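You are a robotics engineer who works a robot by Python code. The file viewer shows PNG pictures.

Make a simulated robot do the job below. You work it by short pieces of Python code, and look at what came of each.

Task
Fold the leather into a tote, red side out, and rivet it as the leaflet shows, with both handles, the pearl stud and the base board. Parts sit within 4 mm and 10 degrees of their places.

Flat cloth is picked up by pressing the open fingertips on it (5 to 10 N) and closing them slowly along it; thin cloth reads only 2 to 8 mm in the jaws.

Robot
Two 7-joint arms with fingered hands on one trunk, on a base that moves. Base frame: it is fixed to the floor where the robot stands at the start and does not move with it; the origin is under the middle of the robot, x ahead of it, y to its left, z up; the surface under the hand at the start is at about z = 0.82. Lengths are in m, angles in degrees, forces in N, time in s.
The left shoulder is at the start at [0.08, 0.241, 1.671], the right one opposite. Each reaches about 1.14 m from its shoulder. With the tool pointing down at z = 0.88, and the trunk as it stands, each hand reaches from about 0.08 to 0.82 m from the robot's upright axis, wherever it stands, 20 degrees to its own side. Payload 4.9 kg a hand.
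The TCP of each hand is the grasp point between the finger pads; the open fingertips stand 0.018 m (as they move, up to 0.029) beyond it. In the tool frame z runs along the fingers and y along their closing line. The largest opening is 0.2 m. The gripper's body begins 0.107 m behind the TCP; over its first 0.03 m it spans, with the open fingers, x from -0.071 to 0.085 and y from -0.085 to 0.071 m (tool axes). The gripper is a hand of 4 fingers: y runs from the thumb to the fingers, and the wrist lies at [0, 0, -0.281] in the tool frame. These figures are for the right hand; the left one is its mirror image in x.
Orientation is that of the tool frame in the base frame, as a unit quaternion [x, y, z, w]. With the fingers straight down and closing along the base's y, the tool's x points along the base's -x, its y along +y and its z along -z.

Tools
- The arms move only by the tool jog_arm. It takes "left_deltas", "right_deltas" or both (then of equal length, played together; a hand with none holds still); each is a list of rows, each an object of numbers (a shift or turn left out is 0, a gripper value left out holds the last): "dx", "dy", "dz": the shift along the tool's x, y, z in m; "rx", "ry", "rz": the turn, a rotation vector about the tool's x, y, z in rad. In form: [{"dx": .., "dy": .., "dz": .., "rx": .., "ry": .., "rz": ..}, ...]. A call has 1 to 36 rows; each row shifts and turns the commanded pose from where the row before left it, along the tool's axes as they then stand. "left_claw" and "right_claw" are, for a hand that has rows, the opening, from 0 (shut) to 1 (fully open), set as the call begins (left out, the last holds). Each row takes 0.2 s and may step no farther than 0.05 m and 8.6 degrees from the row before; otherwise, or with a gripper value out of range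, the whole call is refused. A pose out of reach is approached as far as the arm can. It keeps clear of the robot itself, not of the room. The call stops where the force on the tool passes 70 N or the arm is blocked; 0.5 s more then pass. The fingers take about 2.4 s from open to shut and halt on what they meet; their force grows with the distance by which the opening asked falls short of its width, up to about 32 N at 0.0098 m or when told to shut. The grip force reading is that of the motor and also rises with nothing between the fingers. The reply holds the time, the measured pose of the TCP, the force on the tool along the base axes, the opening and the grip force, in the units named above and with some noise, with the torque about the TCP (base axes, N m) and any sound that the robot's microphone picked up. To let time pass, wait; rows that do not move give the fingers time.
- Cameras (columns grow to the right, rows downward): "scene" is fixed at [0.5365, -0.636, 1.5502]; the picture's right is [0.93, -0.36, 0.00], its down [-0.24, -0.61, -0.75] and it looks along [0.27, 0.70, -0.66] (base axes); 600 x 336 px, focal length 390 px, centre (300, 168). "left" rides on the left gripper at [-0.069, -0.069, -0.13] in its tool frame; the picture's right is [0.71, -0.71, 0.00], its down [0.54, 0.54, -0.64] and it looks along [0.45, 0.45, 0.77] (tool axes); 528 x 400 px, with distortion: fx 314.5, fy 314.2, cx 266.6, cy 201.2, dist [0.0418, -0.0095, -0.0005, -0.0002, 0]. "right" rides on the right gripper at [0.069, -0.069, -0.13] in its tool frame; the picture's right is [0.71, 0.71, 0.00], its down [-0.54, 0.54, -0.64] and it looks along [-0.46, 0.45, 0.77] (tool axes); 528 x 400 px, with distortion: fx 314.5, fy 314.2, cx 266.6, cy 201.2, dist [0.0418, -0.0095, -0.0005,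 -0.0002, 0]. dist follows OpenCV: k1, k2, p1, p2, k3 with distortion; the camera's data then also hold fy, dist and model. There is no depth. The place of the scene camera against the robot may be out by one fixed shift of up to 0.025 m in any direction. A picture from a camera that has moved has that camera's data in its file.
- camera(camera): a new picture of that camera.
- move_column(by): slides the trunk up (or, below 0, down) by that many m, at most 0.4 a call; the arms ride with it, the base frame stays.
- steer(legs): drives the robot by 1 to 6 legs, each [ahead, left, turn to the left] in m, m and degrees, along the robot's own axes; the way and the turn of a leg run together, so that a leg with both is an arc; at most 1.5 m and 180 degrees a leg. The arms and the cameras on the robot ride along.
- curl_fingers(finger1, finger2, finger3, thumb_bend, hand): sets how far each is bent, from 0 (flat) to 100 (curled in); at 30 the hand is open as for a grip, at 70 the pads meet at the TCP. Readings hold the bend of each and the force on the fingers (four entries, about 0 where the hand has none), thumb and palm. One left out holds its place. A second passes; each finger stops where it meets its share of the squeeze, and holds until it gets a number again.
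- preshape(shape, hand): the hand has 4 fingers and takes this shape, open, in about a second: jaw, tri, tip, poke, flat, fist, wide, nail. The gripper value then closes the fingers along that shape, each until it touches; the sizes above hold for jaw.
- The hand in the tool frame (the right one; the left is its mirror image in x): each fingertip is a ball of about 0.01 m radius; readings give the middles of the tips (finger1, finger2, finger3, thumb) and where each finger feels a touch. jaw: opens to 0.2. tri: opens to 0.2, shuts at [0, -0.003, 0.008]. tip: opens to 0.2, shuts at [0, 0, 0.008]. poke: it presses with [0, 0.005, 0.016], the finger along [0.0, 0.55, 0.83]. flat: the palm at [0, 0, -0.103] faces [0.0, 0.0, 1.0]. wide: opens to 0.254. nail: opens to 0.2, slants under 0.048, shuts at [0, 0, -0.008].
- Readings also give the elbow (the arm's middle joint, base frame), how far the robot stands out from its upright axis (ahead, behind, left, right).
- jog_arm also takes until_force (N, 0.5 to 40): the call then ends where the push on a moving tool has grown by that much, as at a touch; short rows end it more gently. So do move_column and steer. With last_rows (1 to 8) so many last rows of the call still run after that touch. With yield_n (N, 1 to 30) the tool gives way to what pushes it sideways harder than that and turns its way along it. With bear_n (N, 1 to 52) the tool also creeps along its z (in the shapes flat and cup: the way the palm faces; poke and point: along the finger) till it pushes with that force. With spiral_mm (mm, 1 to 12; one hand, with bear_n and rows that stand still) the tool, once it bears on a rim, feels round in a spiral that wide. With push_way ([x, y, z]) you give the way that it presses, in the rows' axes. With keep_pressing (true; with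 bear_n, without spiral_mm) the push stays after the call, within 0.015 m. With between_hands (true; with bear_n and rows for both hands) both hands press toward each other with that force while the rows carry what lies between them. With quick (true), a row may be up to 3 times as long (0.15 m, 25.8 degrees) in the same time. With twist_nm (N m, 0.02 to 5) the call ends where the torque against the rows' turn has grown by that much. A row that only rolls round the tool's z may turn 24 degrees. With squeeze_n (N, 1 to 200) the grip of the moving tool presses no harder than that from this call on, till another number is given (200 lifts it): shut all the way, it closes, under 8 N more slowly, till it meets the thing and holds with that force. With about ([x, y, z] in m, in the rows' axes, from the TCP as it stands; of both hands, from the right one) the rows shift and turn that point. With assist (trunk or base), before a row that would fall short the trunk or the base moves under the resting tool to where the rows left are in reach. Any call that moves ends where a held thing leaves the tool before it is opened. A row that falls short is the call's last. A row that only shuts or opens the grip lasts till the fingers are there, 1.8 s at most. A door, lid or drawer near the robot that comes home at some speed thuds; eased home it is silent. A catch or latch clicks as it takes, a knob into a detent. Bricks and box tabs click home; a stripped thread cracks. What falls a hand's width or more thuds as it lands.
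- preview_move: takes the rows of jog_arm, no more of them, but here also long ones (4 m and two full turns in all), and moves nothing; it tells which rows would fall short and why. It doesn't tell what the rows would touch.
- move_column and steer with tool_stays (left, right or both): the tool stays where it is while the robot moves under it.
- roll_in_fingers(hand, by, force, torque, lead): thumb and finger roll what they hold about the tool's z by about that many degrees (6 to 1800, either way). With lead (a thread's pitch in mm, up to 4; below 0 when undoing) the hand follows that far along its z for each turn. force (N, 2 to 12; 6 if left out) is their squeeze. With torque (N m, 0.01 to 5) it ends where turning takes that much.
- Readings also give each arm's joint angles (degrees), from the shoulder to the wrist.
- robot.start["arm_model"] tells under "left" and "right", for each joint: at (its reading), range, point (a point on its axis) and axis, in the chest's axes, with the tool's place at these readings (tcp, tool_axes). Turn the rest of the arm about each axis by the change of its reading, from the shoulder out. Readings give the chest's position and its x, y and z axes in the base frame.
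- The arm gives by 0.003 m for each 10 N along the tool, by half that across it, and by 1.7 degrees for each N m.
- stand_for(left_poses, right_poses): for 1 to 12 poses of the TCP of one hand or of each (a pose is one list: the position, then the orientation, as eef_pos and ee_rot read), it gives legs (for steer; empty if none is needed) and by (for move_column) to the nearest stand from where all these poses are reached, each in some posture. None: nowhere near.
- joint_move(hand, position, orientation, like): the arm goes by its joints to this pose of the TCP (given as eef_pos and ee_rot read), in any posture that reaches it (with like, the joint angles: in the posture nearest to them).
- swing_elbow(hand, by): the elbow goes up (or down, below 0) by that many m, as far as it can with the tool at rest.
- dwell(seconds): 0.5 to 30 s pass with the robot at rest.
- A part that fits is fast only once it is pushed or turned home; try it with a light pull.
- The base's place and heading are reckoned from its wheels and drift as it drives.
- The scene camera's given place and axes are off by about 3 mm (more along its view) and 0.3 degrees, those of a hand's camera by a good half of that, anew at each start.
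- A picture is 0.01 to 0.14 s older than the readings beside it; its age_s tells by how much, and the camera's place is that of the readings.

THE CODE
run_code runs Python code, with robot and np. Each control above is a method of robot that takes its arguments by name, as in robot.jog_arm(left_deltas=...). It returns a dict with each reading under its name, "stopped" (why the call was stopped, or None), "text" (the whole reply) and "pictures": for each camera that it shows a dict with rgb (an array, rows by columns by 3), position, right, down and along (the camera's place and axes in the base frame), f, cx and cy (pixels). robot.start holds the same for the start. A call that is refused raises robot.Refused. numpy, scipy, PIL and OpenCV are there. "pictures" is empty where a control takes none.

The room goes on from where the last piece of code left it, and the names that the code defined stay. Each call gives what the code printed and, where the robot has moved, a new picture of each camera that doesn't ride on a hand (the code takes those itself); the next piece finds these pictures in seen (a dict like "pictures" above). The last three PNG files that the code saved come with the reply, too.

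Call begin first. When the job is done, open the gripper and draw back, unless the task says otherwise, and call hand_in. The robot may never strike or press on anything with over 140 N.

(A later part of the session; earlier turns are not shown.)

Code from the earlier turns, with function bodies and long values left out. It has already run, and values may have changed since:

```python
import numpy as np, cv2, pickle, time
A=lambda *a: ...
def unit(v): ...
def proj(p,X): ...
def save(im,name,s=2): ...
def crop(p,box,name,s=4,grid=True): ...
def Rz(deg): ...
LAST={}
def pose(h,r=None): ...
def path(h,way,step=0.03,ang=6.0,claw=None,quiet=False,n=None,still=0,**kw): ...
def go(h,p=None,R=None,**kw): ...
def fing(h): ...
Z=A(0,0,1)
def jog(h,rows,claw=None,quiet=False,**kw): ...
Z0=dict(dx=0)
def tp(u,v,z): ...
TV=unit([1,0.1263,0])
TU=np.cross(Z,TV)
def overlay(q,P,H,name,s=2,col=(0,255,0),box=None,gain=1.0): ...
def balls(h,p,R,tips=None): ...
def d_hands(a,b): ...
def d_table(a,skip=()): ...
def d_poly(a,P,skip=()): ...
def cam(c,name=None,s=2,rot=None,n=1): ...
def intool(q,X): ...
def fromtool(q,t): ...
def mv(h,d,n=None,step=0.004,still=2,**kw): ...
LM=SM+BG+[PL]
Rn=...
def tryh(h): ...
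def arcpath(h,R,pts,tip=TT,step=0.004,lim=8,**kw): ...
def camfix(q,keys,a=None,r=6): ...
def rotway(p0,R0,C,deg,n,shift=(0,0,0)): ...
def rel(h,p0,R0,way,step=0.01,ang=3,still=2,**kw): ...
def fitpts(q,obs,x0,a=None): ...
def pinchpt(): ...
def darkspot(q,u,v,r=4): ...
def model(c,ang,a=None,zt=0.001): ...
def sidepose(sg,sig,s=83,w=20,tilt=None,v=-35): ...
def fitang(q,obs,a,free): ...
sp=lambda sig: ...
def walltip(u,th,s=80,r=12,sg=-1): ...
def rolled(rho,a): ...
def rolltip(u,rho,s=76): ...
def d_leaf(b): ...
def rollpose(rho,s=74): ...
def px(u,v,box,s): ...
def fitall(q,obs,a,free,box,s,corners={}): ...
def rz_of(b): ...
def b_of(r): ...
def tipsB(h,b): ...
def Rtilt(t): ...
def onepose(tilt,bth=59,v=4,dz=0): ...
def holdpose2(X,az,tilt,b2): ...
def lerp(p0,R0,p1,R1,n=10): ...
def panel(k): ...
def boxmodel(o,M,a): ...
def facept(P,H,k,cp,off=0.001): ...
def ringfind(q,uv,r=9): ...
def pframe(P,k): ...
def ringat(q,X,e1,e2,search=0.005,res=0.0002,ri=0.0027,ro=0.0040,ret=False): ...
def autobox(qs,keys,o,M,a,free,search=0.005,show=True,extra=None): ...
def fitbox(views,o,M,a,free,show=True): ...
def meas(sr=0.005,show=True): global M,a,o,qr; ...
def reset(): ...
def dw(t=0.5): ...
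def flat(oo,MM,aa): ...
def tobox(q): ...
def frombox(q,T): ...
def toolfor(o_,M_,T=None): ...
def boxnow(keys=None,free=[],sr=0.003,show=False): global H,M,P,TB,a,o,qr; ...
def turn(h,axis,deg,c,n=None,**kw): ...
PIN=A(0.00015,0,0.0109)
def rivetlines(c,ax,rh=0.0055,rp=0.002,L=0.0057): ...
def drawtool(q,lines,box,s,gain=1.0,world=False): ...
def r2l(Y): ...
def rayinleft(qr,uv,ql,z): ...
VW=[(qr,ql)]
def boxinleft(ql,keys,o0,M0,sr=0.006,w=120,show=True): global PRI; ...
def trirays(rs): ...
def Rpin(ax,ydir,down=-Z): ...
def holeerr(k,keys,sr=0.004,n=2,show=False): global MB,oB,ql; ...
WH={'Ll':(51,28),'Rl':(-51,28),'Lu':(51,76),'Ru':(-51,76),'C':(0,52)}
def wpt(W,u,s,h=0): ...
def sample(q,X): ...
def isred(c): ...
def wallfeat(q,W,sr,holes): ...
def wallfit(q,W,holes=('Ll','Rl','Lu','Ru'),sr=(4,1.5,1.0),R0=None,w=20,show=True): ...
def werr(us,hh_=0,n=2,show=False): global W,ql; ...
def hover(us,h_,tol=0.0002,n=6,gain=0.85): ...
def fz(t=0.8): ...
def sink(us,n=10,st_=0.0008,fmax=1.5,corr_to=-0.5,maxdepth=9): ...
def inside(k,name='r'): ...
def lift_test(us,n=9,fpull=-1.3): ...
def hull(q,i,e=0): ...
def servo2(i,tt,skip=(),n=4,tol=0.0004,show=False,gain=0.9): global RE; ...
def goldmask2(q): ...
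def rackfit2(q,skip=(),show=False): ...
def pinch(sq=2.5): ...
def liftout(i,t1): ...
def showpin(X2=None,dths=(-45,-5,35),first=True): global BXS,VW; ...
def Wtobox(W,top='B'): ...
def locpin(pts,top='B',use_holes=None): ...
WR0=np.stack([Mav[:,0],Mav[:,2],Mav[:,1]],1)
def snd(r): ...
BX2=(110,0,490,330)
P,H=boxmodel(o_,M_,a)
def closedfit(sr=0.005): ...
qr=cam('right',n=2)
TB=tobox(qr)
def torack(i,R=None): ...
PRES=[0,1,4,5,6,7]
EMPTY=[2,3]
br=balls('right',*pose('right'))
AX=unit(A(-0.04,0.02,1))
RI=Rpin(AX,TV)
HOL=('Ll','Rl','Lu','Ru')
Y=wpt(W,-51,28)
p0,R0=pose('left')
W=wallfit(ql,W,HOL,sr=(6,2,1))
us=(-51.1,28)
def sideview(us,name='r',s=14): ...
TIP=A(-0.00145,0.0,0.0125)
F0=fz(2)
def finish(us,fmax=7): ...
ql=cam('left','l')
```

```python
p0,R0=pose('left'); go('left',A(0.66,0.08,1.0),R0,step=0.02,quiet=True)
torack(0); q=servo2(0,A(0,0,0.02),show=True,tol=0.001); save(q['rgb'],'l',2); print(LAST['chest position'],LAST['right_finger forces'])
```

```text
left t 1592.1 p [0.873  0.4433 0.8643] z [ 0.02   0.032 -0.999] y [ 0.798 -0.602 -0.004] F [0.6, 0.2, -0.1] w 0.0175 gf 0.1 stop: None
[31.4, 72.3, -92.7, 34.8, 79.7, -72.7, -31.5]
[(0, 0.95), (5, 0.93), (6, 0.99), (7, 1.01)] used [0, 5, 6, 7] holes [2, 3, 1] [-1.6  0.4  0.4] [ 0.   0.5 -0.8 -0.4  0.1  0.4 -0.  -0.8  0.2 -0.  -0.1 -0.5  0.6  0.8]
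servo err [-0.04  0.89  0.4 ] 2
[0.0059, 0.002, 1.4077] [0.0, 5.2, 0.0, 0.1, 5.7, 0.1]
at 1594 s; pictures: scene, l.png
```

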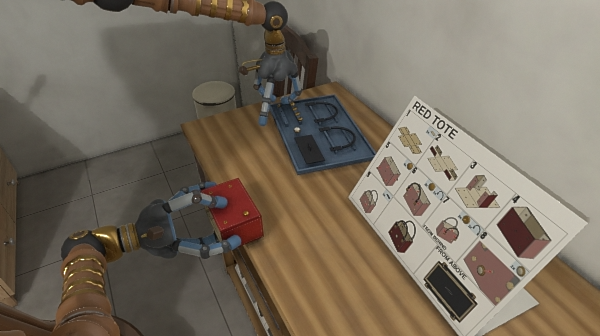

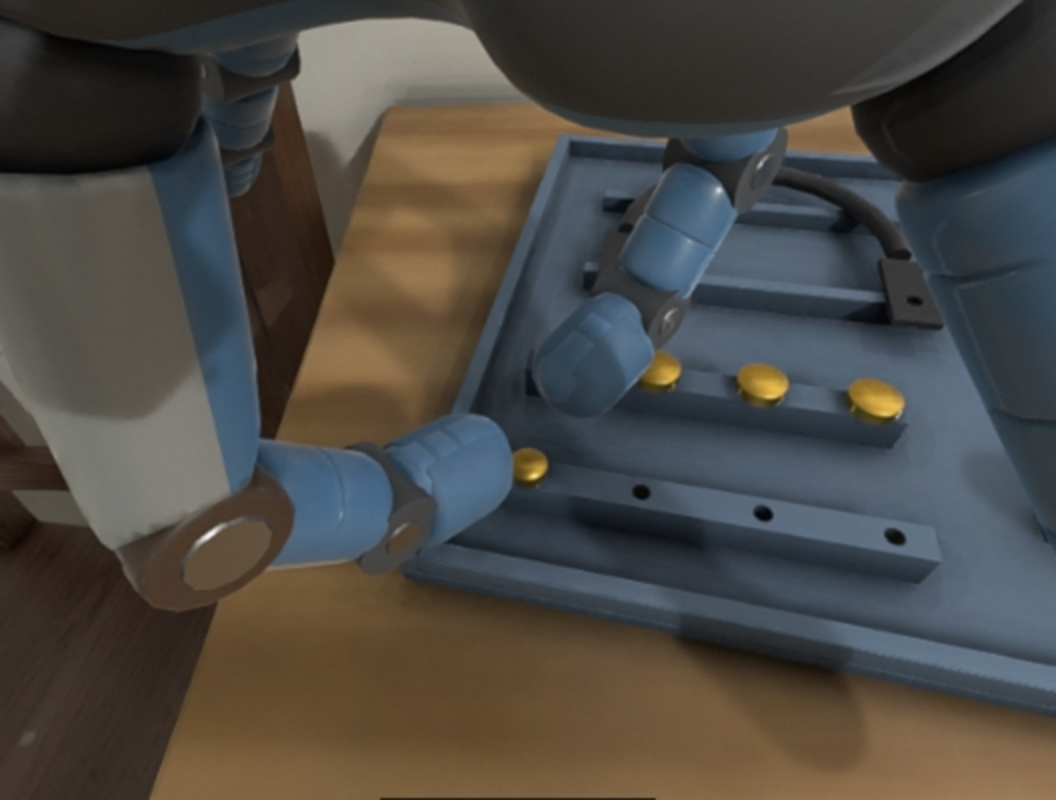

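```python
fing('left'); jog('left',[Z0],squeeze_n=2.5,quiet=True)
q=servo2(0,A(0,0,0.009),tol=0.0007); fing('left'); q0=servo2(0,A(0,0,0.0021),show=True,n=6,tol=0.00055); fing('left')
pinch(); q1=cam('left',n=2); RE=rackfit2(q1,skip=(0,),show=True); t1=intool(q1,LM[0]-Z*0.003+RE); print(t1)
if 0.0025<LAST['left_gripper_width']<0.0075:
    qa,qb=liftout(0,t1); PRES.remove(0); EMPTY.append(0)
    save(np.hstack([drawtool(x,[],(245,195,285,235),10,1.3) for x in (q1,qa,qb)]),'l',1)
else: save(np.hstack([drawtool(x,[],(235,190,295,240),10,1.3) for x in (q0,q1)]),'l',1)
```

```text
left nail w 0.0175 gf 0.1 bend [0.0, 72.0, 0.0, 61.0] tips [[-0.1456, -0.0007, -0.0128], [-0.0001, 0.0184, -0.0083], [0.1461, 0.0005, -0.0129], [-0.0002, -0.018, -0.0078]] ff [0.1, 0.1, 0.0, 0.0, 0.0, 0.1]
servo err [-0.17 -0.18  0.31] 3
left nail w 0.0175 gf 0.0 bend [0.0, 72.0, 0.0, 61.0] tips [[-0.1456, -0.0007, -0.0128], [-0.0001, 0.0184, -0.0083], [0.1461, 0.0005, -0.0129], [-0.0002, -0.018, -0.0078]] ff [0.1, 0.0, 0.0, 0.1, 0.0, 0.0]
[(0, 0.92), (4, 0.37), (5, 0.51), (6, 1.0), (7, 1.0)] used [0, 6, 7] holes [2, 3, 1] [-0.4  0.5  0.7] [-0.4  0.7 -0.1  0.1 -0.1 -1.1  0.1 -0.  -0.2 -0.8  0.6  1. ]
servo err [ 0.4  -0.02 -0.57] 6
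left nail w 0.0175 gf 0.0 bend [0.0, 72.0, 0.0, 61.0] tips [[-0.1456, -0.0007, -0.0128], [-0.0001, 0.0184, -0.0083], [0.1461, 0.0005, -0.0129], [-0.0002, -0.018, -0.0078]] ff [0.0, 0.0, 0.0, 0.1, 0.0, 0.0]
left nail w 0.0046 gf 2.0 bend [13.0, 74.0, 13.0, 64.0] tips [[-0.1337, -0.0012, -0.0037], [-0.0002, 0.0116, -0.0086], [0.1345, 0.0, -0.004], [0.0003, -0.0125, -0.0085]] ff [0.1, 1.9, 0.0, 0.0, 1.8, 0.0]
[(4, 0.69), (5, 0.41), (6, 1.0), (7, 1.0)] used [6, 7] holes [2, 3, 1] [-2.4  0.9  0.4] [-0.1  0.1 -0.1 -1.2  0.   0.3 -0.1 -0.6  0.4  1.4]
[ 0.0004 -0.0001  0.0016]
servo err [-0.53 -0.65 -0.78] 3
servo err [-0.3  -0.09  0.06] 1
left nail w 0.0038 gf 2.5 bend [13.0, 74.0, 13.0, 64.0] tips [[-0.1337, -0.0012, -0.0037], [0.0013, 0.0119, -0.0066], [0.134, -0.0002, -0.0044], [-0.0007, -0.0115, -0.0079]] ff [0.0, 1.8, 0.0, 0.0, 1.9, 0.1]
left fingers w 0.125 gf 4.7 bend [5.0, 74.0, 8.0, 64.0] tips [[-0.1407, 0.0001, -0.0106], [0.0, 0.0125, -0.0074], [0.1388, -0.0002, -0.0099], [-0.0007, -0.0115, -0.0079]] ff [0.0, 4.4, 0.0, 0.0, 4.2, 0.0]
at 1619 s; pictures: scene, l.png
```

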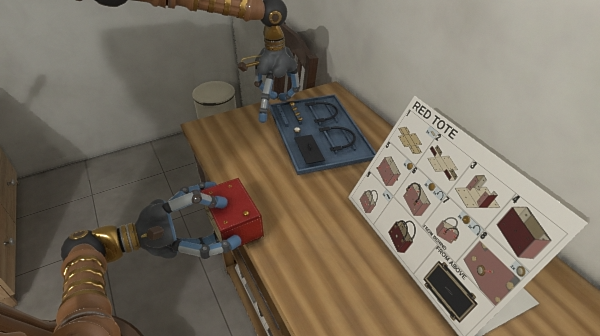

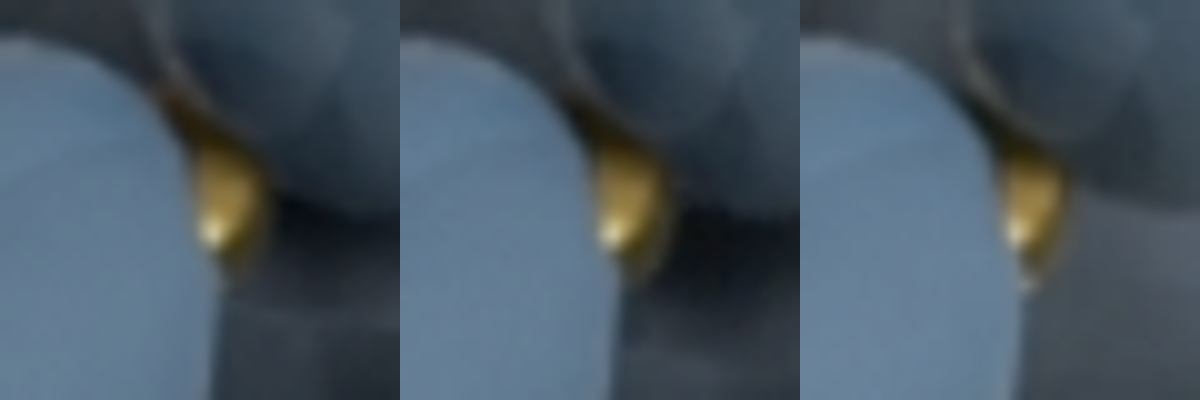

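```python
X2=tp(-22,30,132); print(proj(qr,X2)); br=balls('right',*pose('right'))
for dth in range(-75,61,15):
    R=Rz(44.4+dth)@Rn; b=balls('left',X2-R@PIN,R); print(dth,d_hands(b,br),d_poly(b,P)[0],end=' | ')
showpin(X2,dths=(-55,-10,35))
```

```text
[180.707  14.333]
-75 (30, 'f1.tip', 'cam') 59 | -60 (43, 'th.1', 'th.1') 59 | -45 (37, 'th.1', 'th.1') 59 | -30 (34, 'th.1', 'th.1') 59 | -15 (33, 'th.1', 'th.1') 59 | 0 (36, 'th.1', 'th.1') 59 | 15 (41, 'th.1', 'th.1') 59 | 30 (48, 'th.1', 'th.1') 59 | 45 (53, 'th.2', 'th.1') 59 | 60 (30, 'f3.tip', 'th.0') 59 | left fingers w 0.1251 gf 4.0 bend [5.0, 74.0, 8.0, 64.0] tips [[-0.1407, 0.0001, -0.0106], [0.0, 0.0125, -0.0074], [0.1388, -0.0002, -0.0099], [-0.0007, -0.0115, -0.0079]] ff [0.0, 4.1, 0.0, 0.0, 4.2, 0.0]
at 1633 s; pictures: scene, r.png
```

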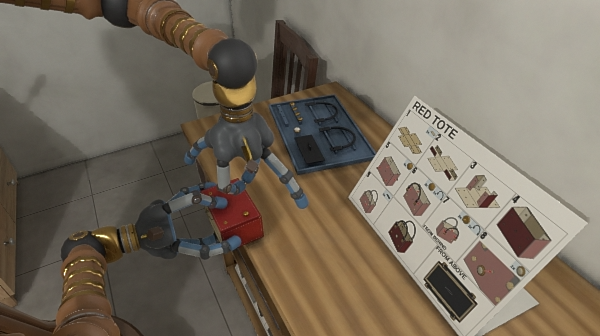

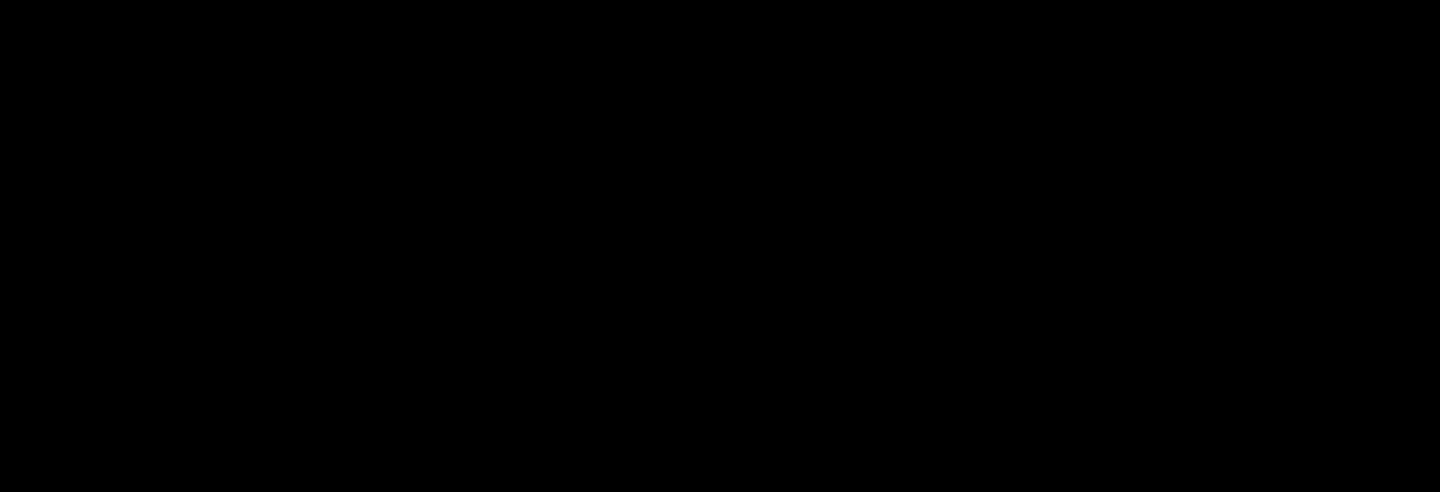

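```python
BXS=[(b[0],0,b[2],36) for b in BXS]
save(np.hstack([drawtool(v[0],[],b_,12,1.3) for v,b_ in zip(VW,BXS)]),'r',1)
save(np.hstack([v[1]['rgb'] for v in VW]),'l',1)
```

```text
at 1633 s; pictures: r.png, l.png
```

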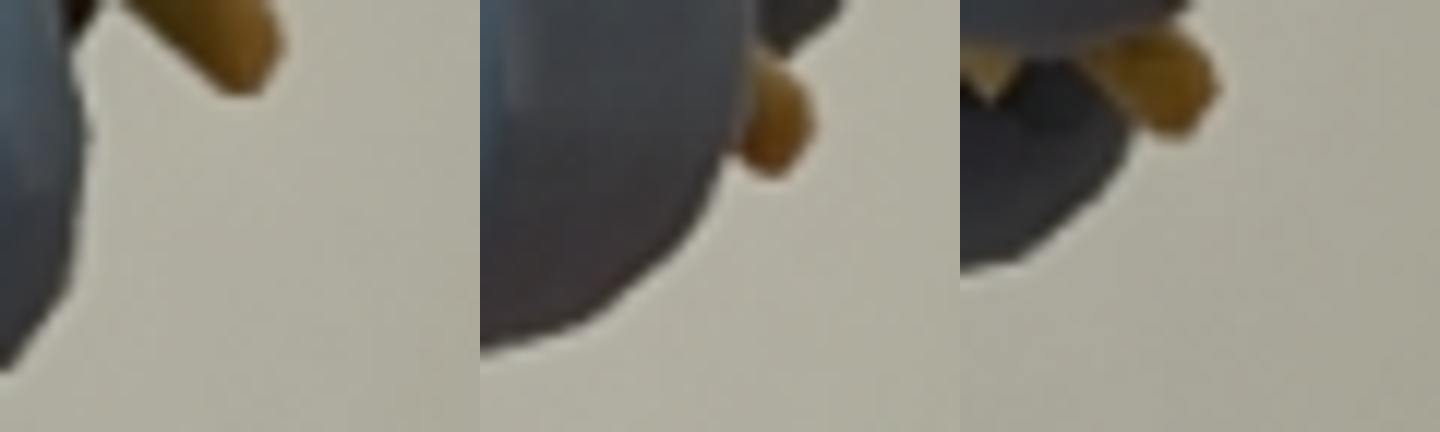

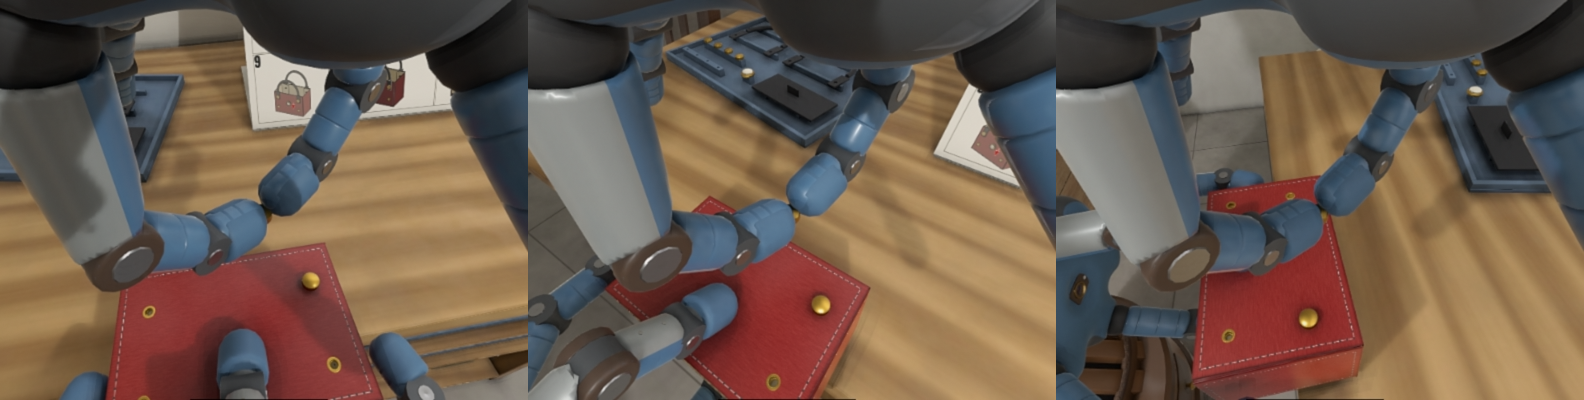

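```python
HOL=('Ll','Lu','Ru'); KC=['RBu','bC','LBu','fLu','fRu','LBl']; closedfit(0.003)
B_,T_=locpin([((168,-22),(272,72)),((218,62),(322,155)),((138,25),(243,115))],top='F')
```

```text
box [-0.5 48.3 43.7] u [ 0.127 -0.992  0.   ] z [-0.992 -0.127 -0.025] [0.1, 5.0, 0.1, 0.0, 5.9, 0.1] [-0.8, 0.5, 0.6]
   L,R 89.71 90.8
wall [ 0.5 47.7 78. ] n [-0.014 -0.002  1.   ] segs 25 holes ['Ll', 'Ru'] med 0.05 p90 0.1
wall [ 1.1 46.7 78.5] n [-0.001 -0.001  1.   ] segs 22 holes ['Ru'] med 0.03 p90 0.09
wall [ 2.9 45.2 77.3] n [-0.007 -0.001  1.   ] segs 34 holes ['Ru'] med 0.05 p90 0.16
base [0.8047 0.6265 6.8733] [np.float64(0.31), np.float64(0.49), np.float64(0.18)] tip [ 0.478   0.6229 11.6017] [np.float64(0.31), np.float64(0.47), np.float64(0.18)] [-0.0689 -0.0007  0.9976] 0.004739697146754839
at 1633 s; pictures: none, as the robot has not moved
```

```python
TIP=A(0.00055,0.0005,0.0114); AX=unit(A(-0.04,0.0,1)); RI=Rpin(AX,TV); us=(50.85,28)
Y=wpt(W,*us)
for dz in [0.05,0.02,0,-0.007]:
    b=balls('left',Y+Z*dz-RI@TIP,RI); print(d_hands(b,br),d_poly(b,P,skip=('th.tip','f2.tip','f2.2','th.2')),d_table(b))
path('left',[(tp(10,35,160),RI),(Y+Z*0.06-RI@TIP,RI),(Y+Z*0.016-RI@TIP,RI)],step=0.012,ang=4,still=3)
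ql=cam('left',n=2); W=wallfit(ql,W,HOL,sr=(5,2,1))
hover(us,6,tol=0.0005,n=4); hover(us,3.2,tol=0.0003,n=4); hover(us,1.2,n=4); F0=fz(2); print(F0); fing('left')
d=sink(us,n=12,fmax=2.0,corr_to=-9); save(ql['rgb'],'l',2); closedfit(0.003); crop(qr,BX2,'r',3,grid=False)
```

```text
(45, 'th.1', 'th.1') (55, 'f1.tip', 'F') (132, 'f1.tip')
(32, 'th.1', 'th.1') (27, 'f1.tip', 'F') (102, 'f1.tip')
(28, 'th.1', 'th.1') (11, 'f1.tip', 'F') (82, 'f1.tip')
(25, 'th.2', 'f3.tip') (5, 'th.1', 'F') (75, 'f1.tip')
left t 1637.1 p [0.6215 0.0531 0.9245] z [-0.007  0.038 -0.999] y [ 0.992  0.126 -0.002] F [0.0, -0.3, 0.3] w 0.1251 gf 4.6 stop: None
wall [ 0.5 45.6 78.6] n [-0.015 -0.011  1.   ] segs 20 holes ['Lu'] med 0.02 p90 0.12
hover 6 err [-0.13 -0.36 -0.38] its 1 [0.5, 0.9, -0.3]
hover 3.2 err [ 0.28  0.1  -0.14] its 3 [0.1, -0.2, -0.1]
hover 1.2 err [-0.54  0.04  0.2 ] its 3 [-0.1, -0.8, 0.5]
[ 0.2  0.2 -0.6]
left fingers w 0.1251 gf 4.5 bend [5.0, 74.0, 8.0, 64.0] tips [[-0.1407, 0.0001, -0.0106], [0.0, 0.0125, -0.0074], [0.1388, -0.0002, -0.0099], [-0.0007, -0.0115, -0.0079]] ff [0.1, 4.2, 0.0, 0.0, 4.2, 0.0]
0 err [ 0.28 -0.78 -0.21] F [-0.3  0.7  0.4] 4.0 4.2 R 5.1 5.9 None
1 err [-0.38  0.04  0.55] F [ 0.5 -0.2 -0.2] 4.1 4.2 R 4.9 5.9 None
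2 err [-0.13  1.5   2.45] F [ 0.4 -0.4  1.2] 4.3 4.3 R 5.1 6.0 None
3 err [ 1.23 -9.3   2.4 ] F [ 0.4 -0.3  1.3] 4.4 4.2 R 5.0 5.9 None
4 err [-0.6   4.97  3.8 ] F [1.4 0.3 1.5] 4.7 3.4 R 5.5 5.8 None
5 err [-0.66  4.34  4.3 ] F [-1.1 -1.4  3.3] 4.7 5.2 R 5.0 6.0 None
box [ 1.1 48.7 42.7] u [ 0.141 -0.99  -0.002] z [-0.99  -0.141 -0.013] [0.0, 5.0, 0.0, 0.0, 6.0, 0.0] [0.3, 1.4, 0.3]
   L,R 89.34 91.12
at 1657 s; pictures: scene, l.png, r.png
```

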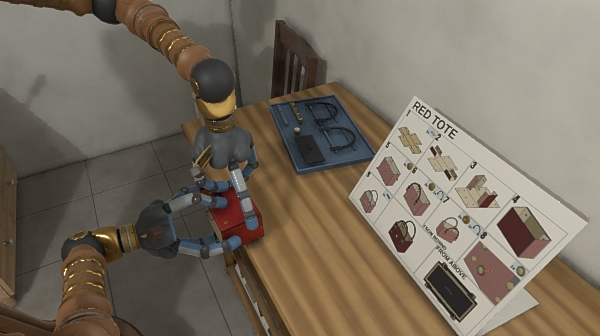

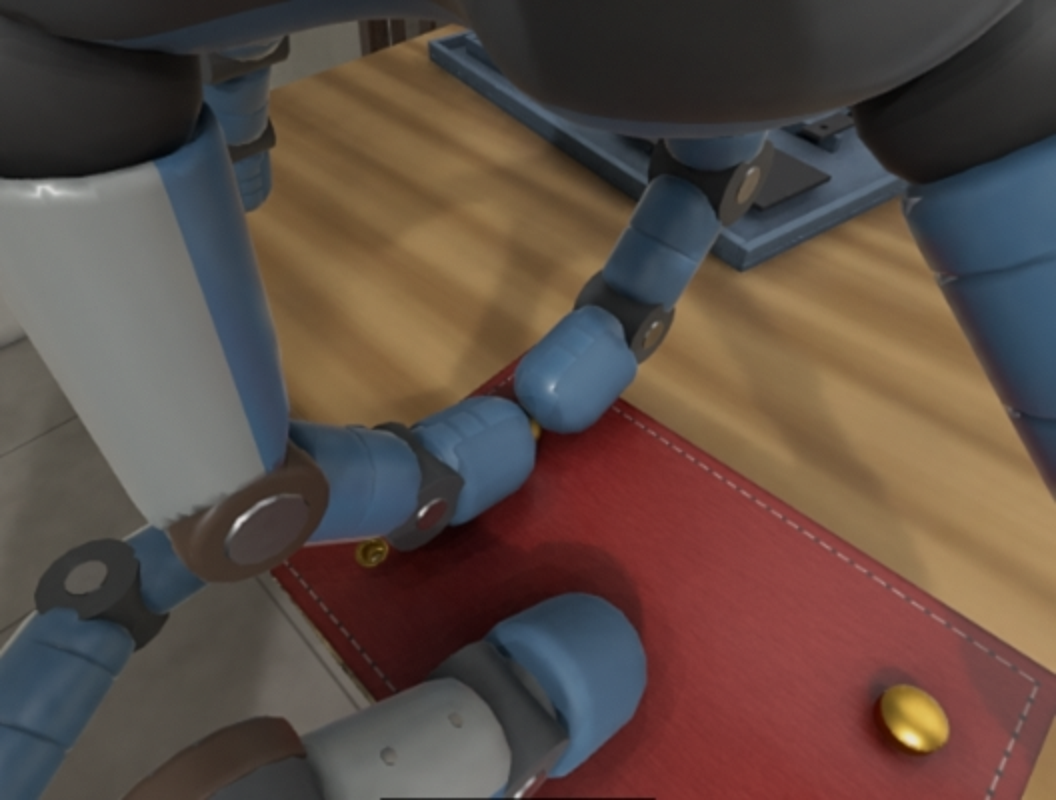

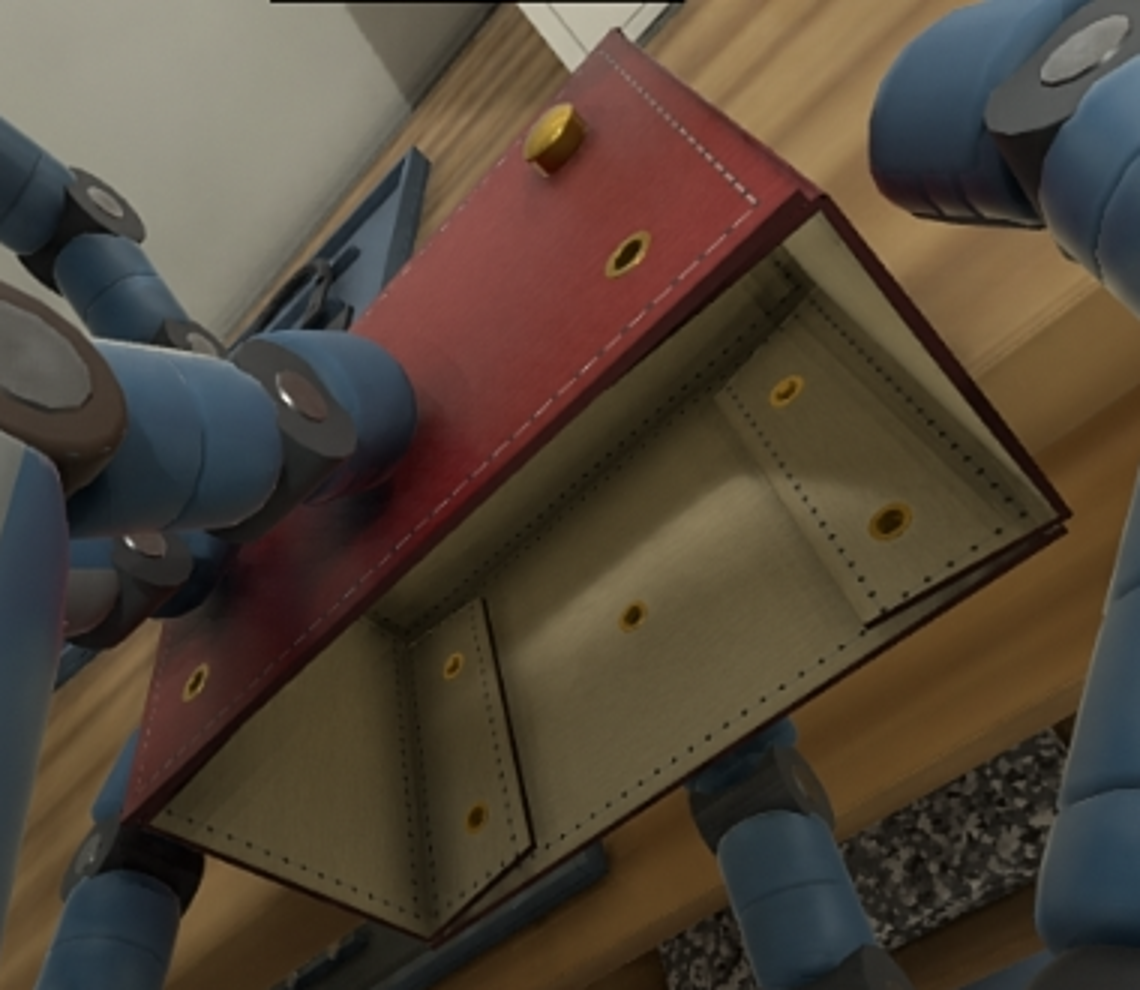

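```python
ql=cam('left',n=4)
W0=(tp(0.8,45.8,78.4),W[1]); Wt=wallfit(ql,W0,HOL,sr=(4,2,1),R0=WR0,w=40)
F_=wallfeat(ql,Wt,1.0,HOL); print([(f[1]) for f in F_])
def wallov(q,W,name='l',s=2):
    P_={'st':[wpt(W,66,4),wpt(W,-66,4),wpt(W,-66,91),wpt(W,66,91)]}; H_={k:wpt(W,*v) for k,v in WH.items()}; H_['tip']=fromtool(q,TIP); overlay(q,P_,H_,name,s)
wallov(ql,Wt); print((wpt(Wt,51,28)-fromtool(ql,TIP))*1000,LAST['left_ft_force']); save(drawtool(ql,[],(240,190,290,240),12,1.4),'z',1)
```

```text
wall [ 2.6 45.2 79. ] n [ 0.    -0.001  1.   ] segs 18 holes [] med 0.02 p90 0.03
[(-56, 4), (-48, 4), (-40, 4), (-32, 4), (-24, 4), (-16, 4), (-8, 4), (0, 4), (8, 4), (16, 4), (24, 4), (32, 4), (32, 91), (40, 91), (48, 91), (56, 91), (-66, 13), (-66, 21)]
[-0.7803  4.4634  4.8227] [-0.9, -1.2, 2.7]
at 1657 s; pictures: l.png, z.png
```

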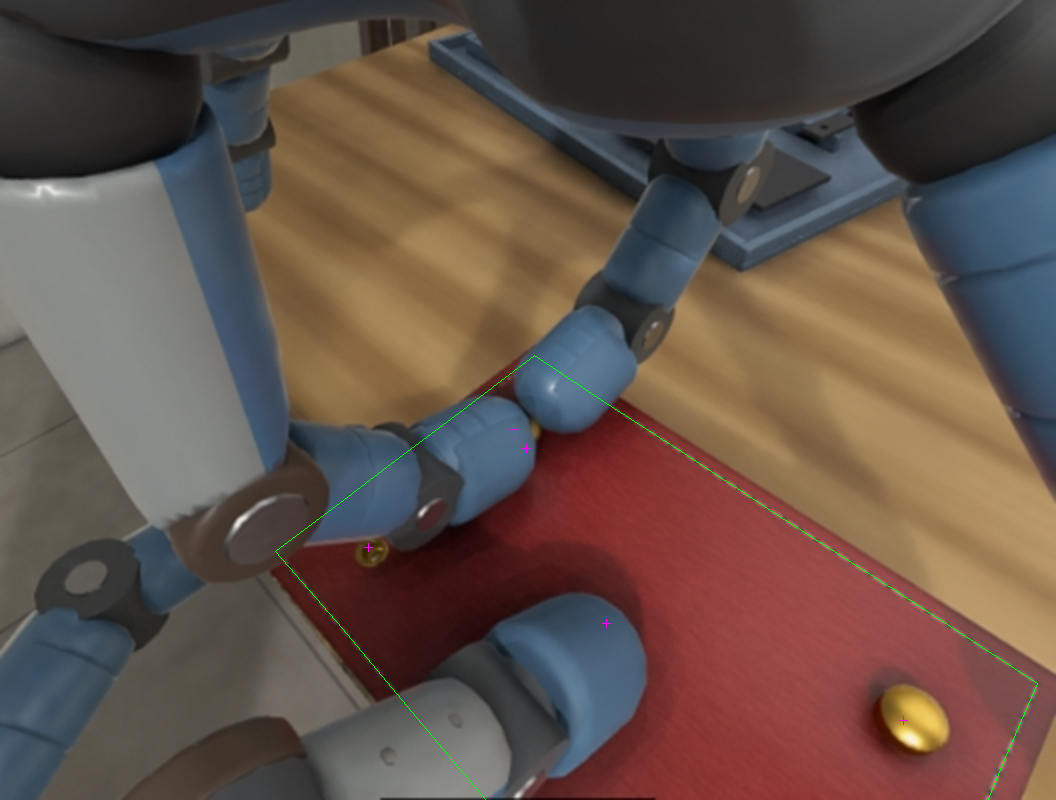

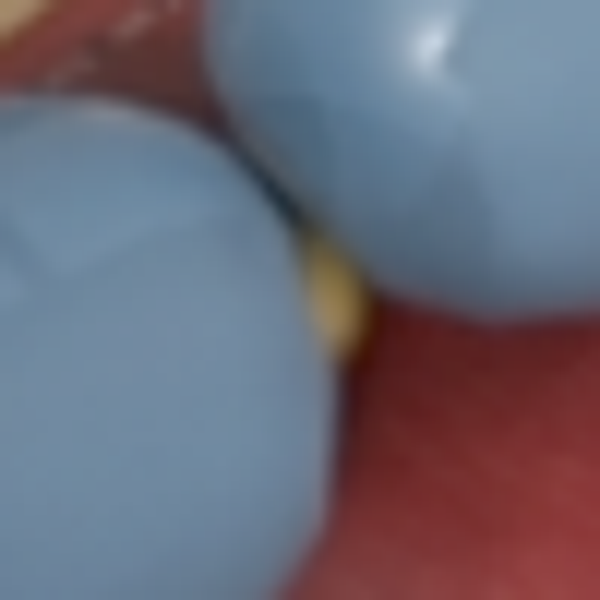

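```python
s_=open('/workdir/h9.py').read().replace("sc>0.12 and isred(c).mean()>0.9","sc>0.12 and isred(c).mean()>0.6"); open('/workdir/h9.py','w').write(s_); exec(s_)
W=wallfit(ql,Wt,HOL,sr=(3,2,1),R0=WR0,w=40); print((wpt(W,51,28)-fromtool(ql,TIP))*1000)
def werr(us,hh_=0,n=2,show=False):
    global ql,W
    ql=cam('left',n=n); W=wallfit(ql,W,HOL,sr=(3,1.0),show=show,R0=WR0,w=30); return wpt(W,*us,hh_)-fromtool(ql,TIP)
def sink(us,n=10,st_=0.0008,fmax=1.5,corr_to=-9,maxdepth=9,clamp=0.0006):
    d=werr(us)
    for i in range(n):
        c=A(d[0],d[1],0)*0.7 if np.hypot(d[0],d[1])>0.00015 else np.zeros(3); c*=min(1,clamp/(np.linalg.norm(c)+1e-9))
        r=mv('left',c-Z*st_,n=1,still=2,quiet=True); F=fz()-F0; d=werr(us)
        print(i,'err',np.round(d*1000,2),'F',np.round(F,1),LAST['left_finger forces'][1],LAST['left_finger forces'][4],'R',LAST['right_finger forces'][1],LAST['right_finger forces'][4],r['stopped'])
        if F[2]>fmax or d[2]*1000>maxdepth or r['stopped'] or np.hypot(d[0],d[1])>0.003: break
    return d
mv('left',Z*0.001,n=1,quiet=True); print(fz()-F0,werr(us,show=True)*1000)
for i in range(5):
    d=werr(us); c=A(d[0],d[1],0)
    if np.linalg.norm(c)<0.0004: break
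    mv('left',c*min(0.8,0.0012/np.linalg.norm(c)),n=1,quiet=True); print(fz()-F0,werr(us)*1000,LAST['left_finger forces'])
wallov(ql,W); save(drawtool(ql,[],(240,190,290,240),12,1.4),'z',1)
```

```text
wall [ 2.1 45.9 77.9] n [-0.002 -0.019  1.   ] segs 18 holes ['Lu'] med 0.02 p90 0.14
[-0.6104  3.5669  4.5545]
wall [ 2.2 45.9 78.1] n [-0.003 -0.016  1.   ] segs 18 holes ['Lu'] med 0.03 p90 0.16
[ 0.  -1.8  0.8] [-0.6334  3.4402  4.1077]
[ 0.8 -1.2  1. ] [-0.6987  1.2615  3.7129] [0.0, 3.9, 0.0, 0.0, 4.0, 0.0]
[-0.5 -2.   1.7] [-0.6972  0.7664  3.5718] [0.0, 3.8, 0.1, 0.0, 4.2, 0.0]
[-0.7 -0.5  0.6] [-0.7582  0.4462  3.3336] [0.1, 3.7, 0.0, 0.1, 4.1, 0.0]
[ 1.  -0.2  1.2] [-0.3122  0.592   3.2745] [0.0, 3.9, 0.0, 0.1, 3.8, 0.0]
[ 0.4 -0.8  0.5] [-0.3218  0.4752  3.185 ] [0.1, 3.8, 0.1, 0.0, 3.8, 0.1]
at 1666 s; pictures: scene, l.png, z.png
```

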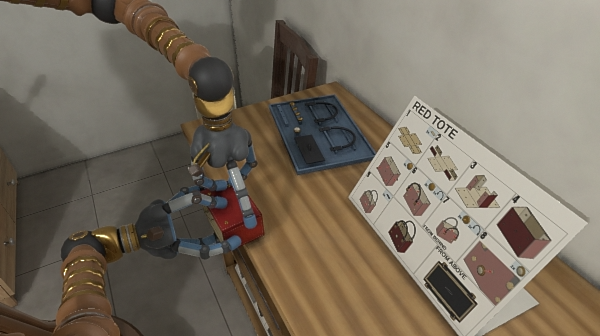

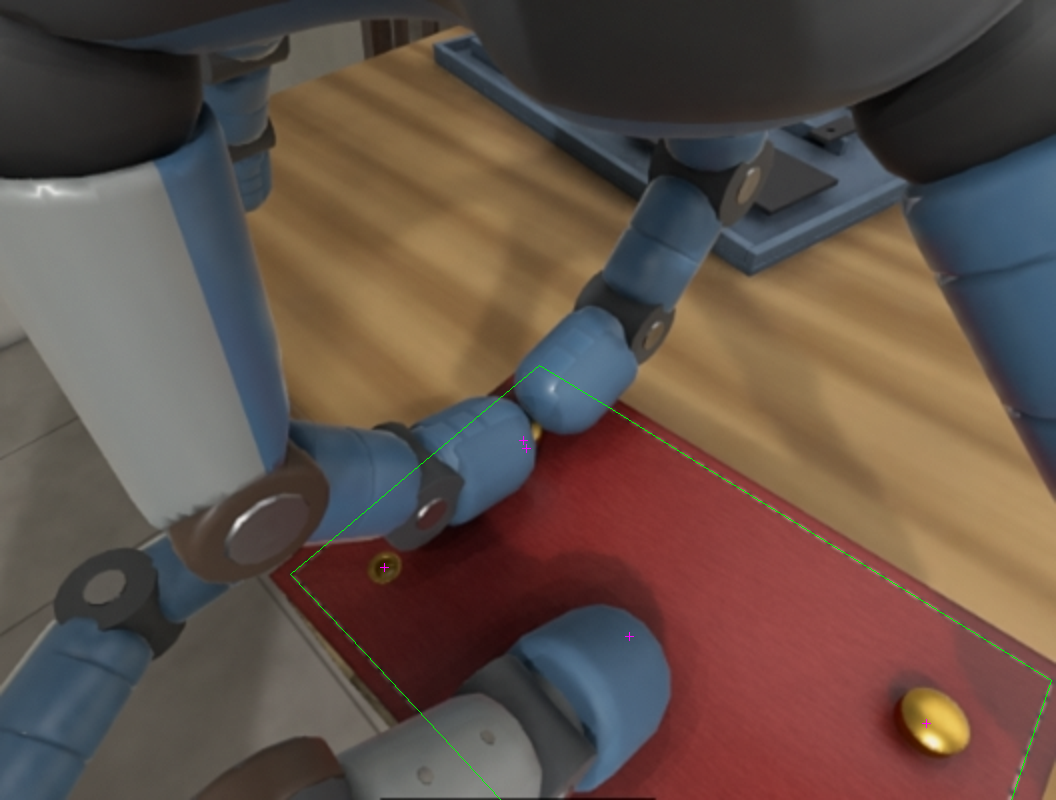

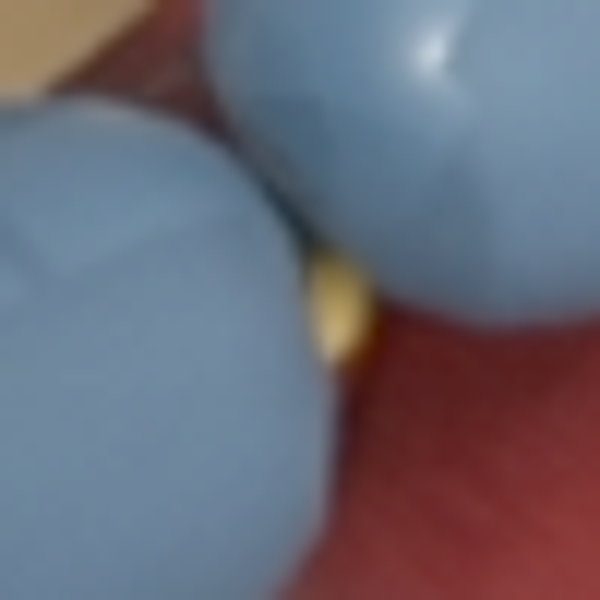

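```python
qr0=cam('right',n=3)
d=sink(us,n=6,st_=0.0006,fmax=2.2,maxdepth=5.3)
qr=cam('right',n=3); b_=(140,170,280,300)
save(np.hstack([drawtool(qr0,[],b_,5,1.5),drawtool(qr,[],b_,5,1.5)]),'r',1)
```

```text
0 err [-0.4   0.31  3.62] F [-0.3 -1.6  1.2] 4.1 4.1 R 5.0 5.9 None
1 err [-0.83 -0.85  5.27] F [ 0.1 -1.   2.2] 4.0 4.2 R 4.9 5.9 None
2 err [-0.55  0.01  5.52] F [0.1 0.3 1.2] 4.1 3.8 R 5.1 5.8 None
at 1671 s; pictures: scene, r.png
```

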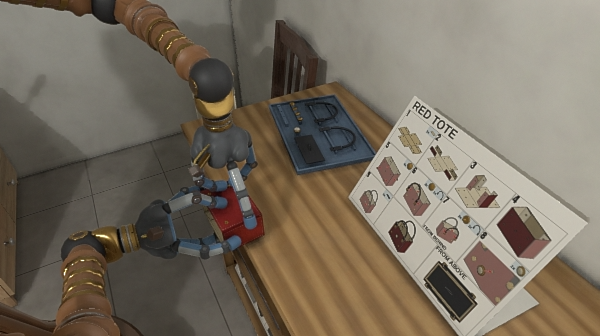

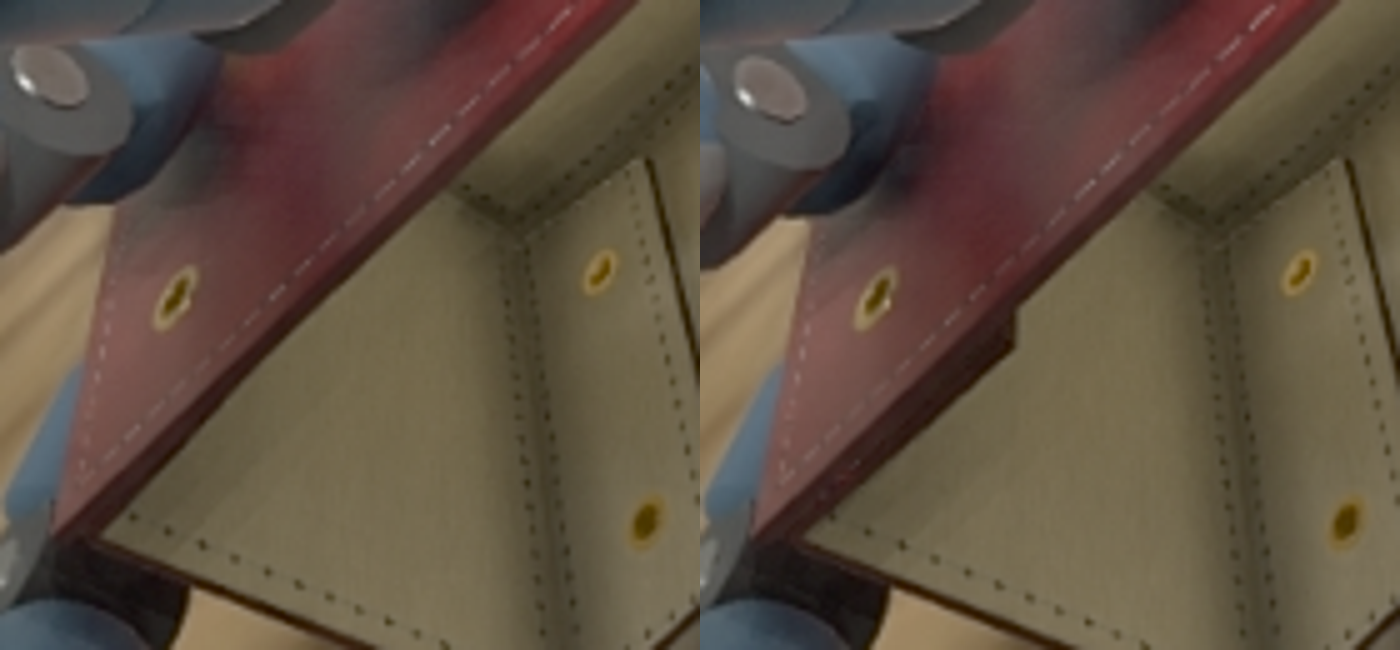

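```python
def flapdev():
    q=cam('right',n=2); g=q['rgb'].astype(float)[...,1]; ref=g[245:255,205:215].mean()
    reg=g[222:262,170:212]; return round(float(np.clip((ref*0.75-reg)/(ref*0.45),0,1).sum()),0)
q_=qr; g=qr0['rgb'].astype(float)[...,1]; ref=g[245:255,205:215].mean(); D0=np.clip((ref*0.75-g[222:262,170:212])/(ref*0.45),0,1).sum(); print('rest',D0,'now',flapdev())
def goto_err(us,tgt,n=3):
    for i in range(n):
        d=werr(us)-tgt/1000
        if np.linalg.norm(d)<0.0003: break
        mv('left',d*min(0.8,0.001/np.linalg.norm(d)),n=1,quiet=True)
    return werr(us)*1000
for du,dv in [(-0.7,0),(-1.3,0),(0,0),(0.9,0),(1.6,0),(0,0.7),(0,-0.7)]:
    e=goto_err((51,28),-(TU*du+TV*dv)+Z*5.0); D=flapdev(); print(du,dv,np.round(e,2),D,np.round(fz()-F0,1))
    if D<D0+25: break
qr=cam('right',n=3); save(np.hstack([drawtool(qr0,[],b_,5,1.5),drawtool(qr,[],b_,5,1.5)]),'r',1)
```

```text
rest 548.6964129483815 now 753.0
-0.7 0 [-0.65  0.69  5.04] 676.0 [1.  0.7 0.2]
-1.3 0 [-0.66  0.88  4.91] 688.0 [0.5 0.9 1.2]
0 0 [-0.59  0.63  5.04] 805.0 [ 0.5 -0.5  1.1]
0.9 0 [-0.39 -0.87  5.09] 904.0 [-0.6 -1.1  1. ]
1.6 0 [-0.56 -0.55  5.4 ] 975.0 [0.7 0.1 1.5]
0 0.7 [-0.57 -0.22  4.84] 907.0 [ 1.2 -0.6  0.6]
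0 -0.7 [-0.54  0.82  5.42] 1139.0 [0.5 0.8 2.2]
at 1691 s; pictures: scene, r.png
```

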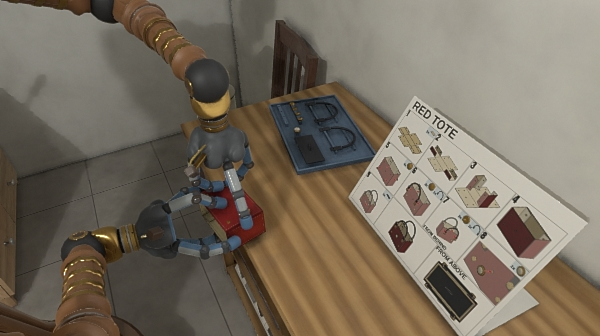

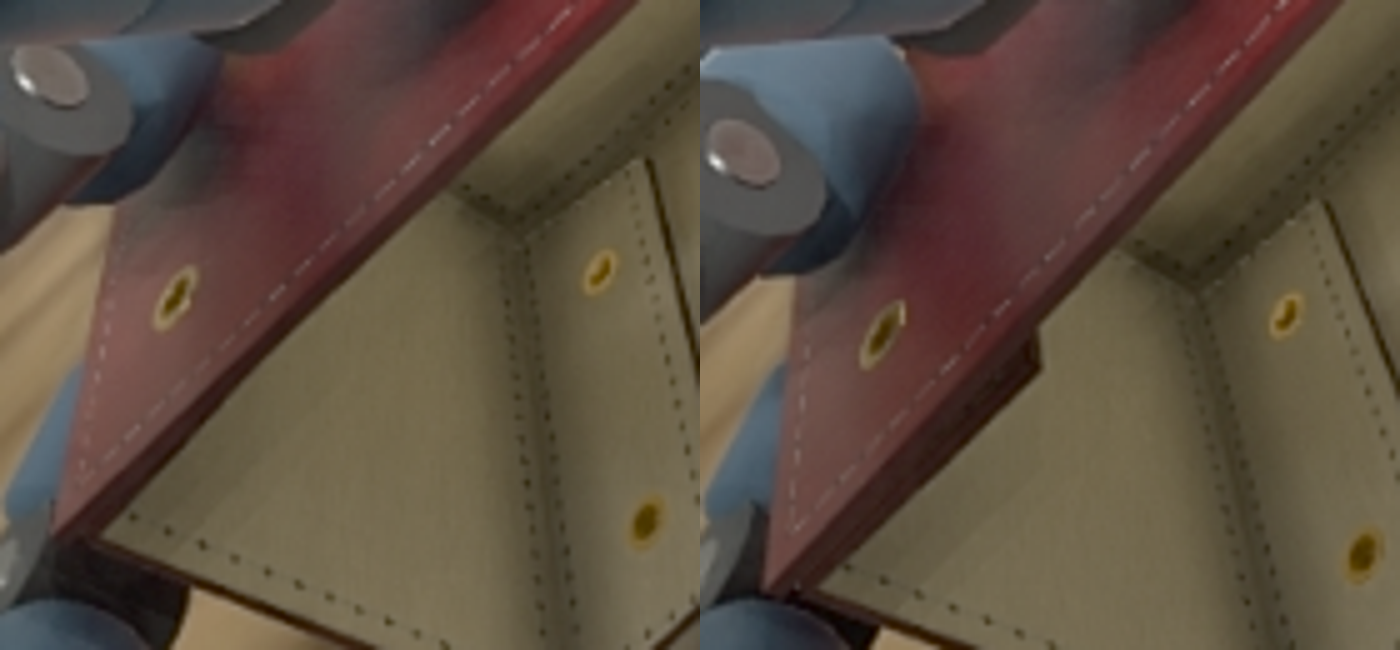

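```python
def rview():
    global qr
    closedfit(0.005); q=cam('right',n=3); u,v=proj(q,P['RF'][2]); return drawtool(q,[],(int(u-50),int(v-40),int(u+30),int(v+50)),4,1.5)
ims=[rview()]
for sq in [2,8,1.5]:
    jog('right',[Z0]*4,squeeze_n=sq,quiet=True); dw(1); ims.append(rview()); print(sq,np.round(werr((51,28))*1000,2),np.round(fz()-F0,1))
save(np.hstack(ims),'r',1)
```

```text
box [ 2.1 45.4 42.8] u [ 0.162 -0.987 -0.023] z [-0.986 -0.163  0.024] [0.1, 5.3, 0.0, 0.0, 5.8, 0.0] [-1.1, -1.0, 0.1]
   L,R 89.34 91.12
box [ 2.3 45.3 42.7] u [ 0.163 -0.986 -0.026] z [-0.986 -0.164  0.027] [0.0, 1.9, 0.0, 0.0, 2.2, 0.1] [0.6, -0.4, 0.0]
   L,R 89.34 91.12
2 [-0.85  0.4   6.39] [1.3 0.7 1.7]
box [ 3.6 45.7 42.5] u [ 0.162 -0.986 -0.026] z [-0.986 -0.162  0.023] [0.0, 2.1, 0.0, 0.1, 1.7, 0.1] [-1.4, -1.1, -1.0]
   L,R 89.34 91.12
8 [-0.81  0.52  6.33] [0.5 0.5 2. ]
box [ 0.9 42.  45.8] u [ 0.134 -0.991 -0.023] z [-0.991 -0.134  0.012] [0.0, 1.4, 0.0, 0.0, 1.6, 0.0] [-0.1, 0.2, -0.1]
   L,R 89.34 91.12
1.5 [-0.85  0.48  6.4 ] [-0.1  0.6  1.5]
at 1700 s; pictures: scene, r.png
```

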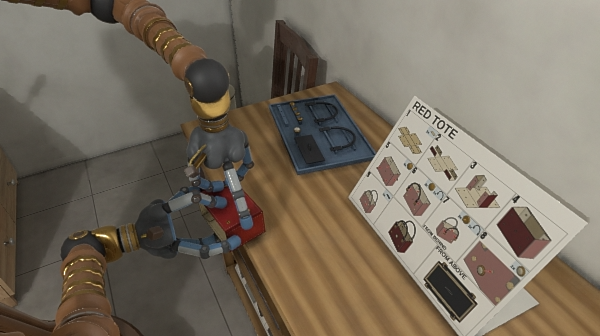

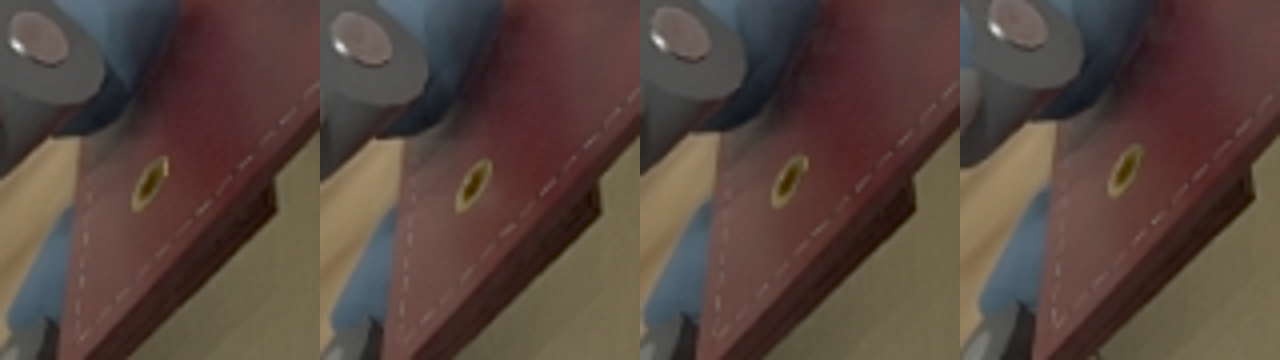

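```python
mv('left',Z*0.003,step=0.001,quiet=True); print(np.round(werr((51,28),show=True)*1000,2),np.round(fz()-F0,1)); fing('right')
qr=cam('right',n=3); crop(qr,BX2,'r',3,grid=False); wallov(ql,W)
```

```text
wall [11.8 41.8 79.2] n [-0.018 -0.014  1.   ] segs 18 holes ['Lu'] med 0.03 p90 0.07
[-0.43  0.87  3.43] [ 0.4  0.5 -0.1]
right fingers w 0.0767 gf 1.4 bend [39.0, 48.0, 39.0, 61.0] tips [[0.0868, 0.0005, 0.008], [0.0035, 0.0629, 0.0085], [-0.0867, 0.001, 0.0082], [0.0003, -0.0268, 0.0055]] ff [0.1, 1.4, 0.0, 0.0, 1.5, 0.2]
at 1702 s; pictures: scene, r.png, l.png
```

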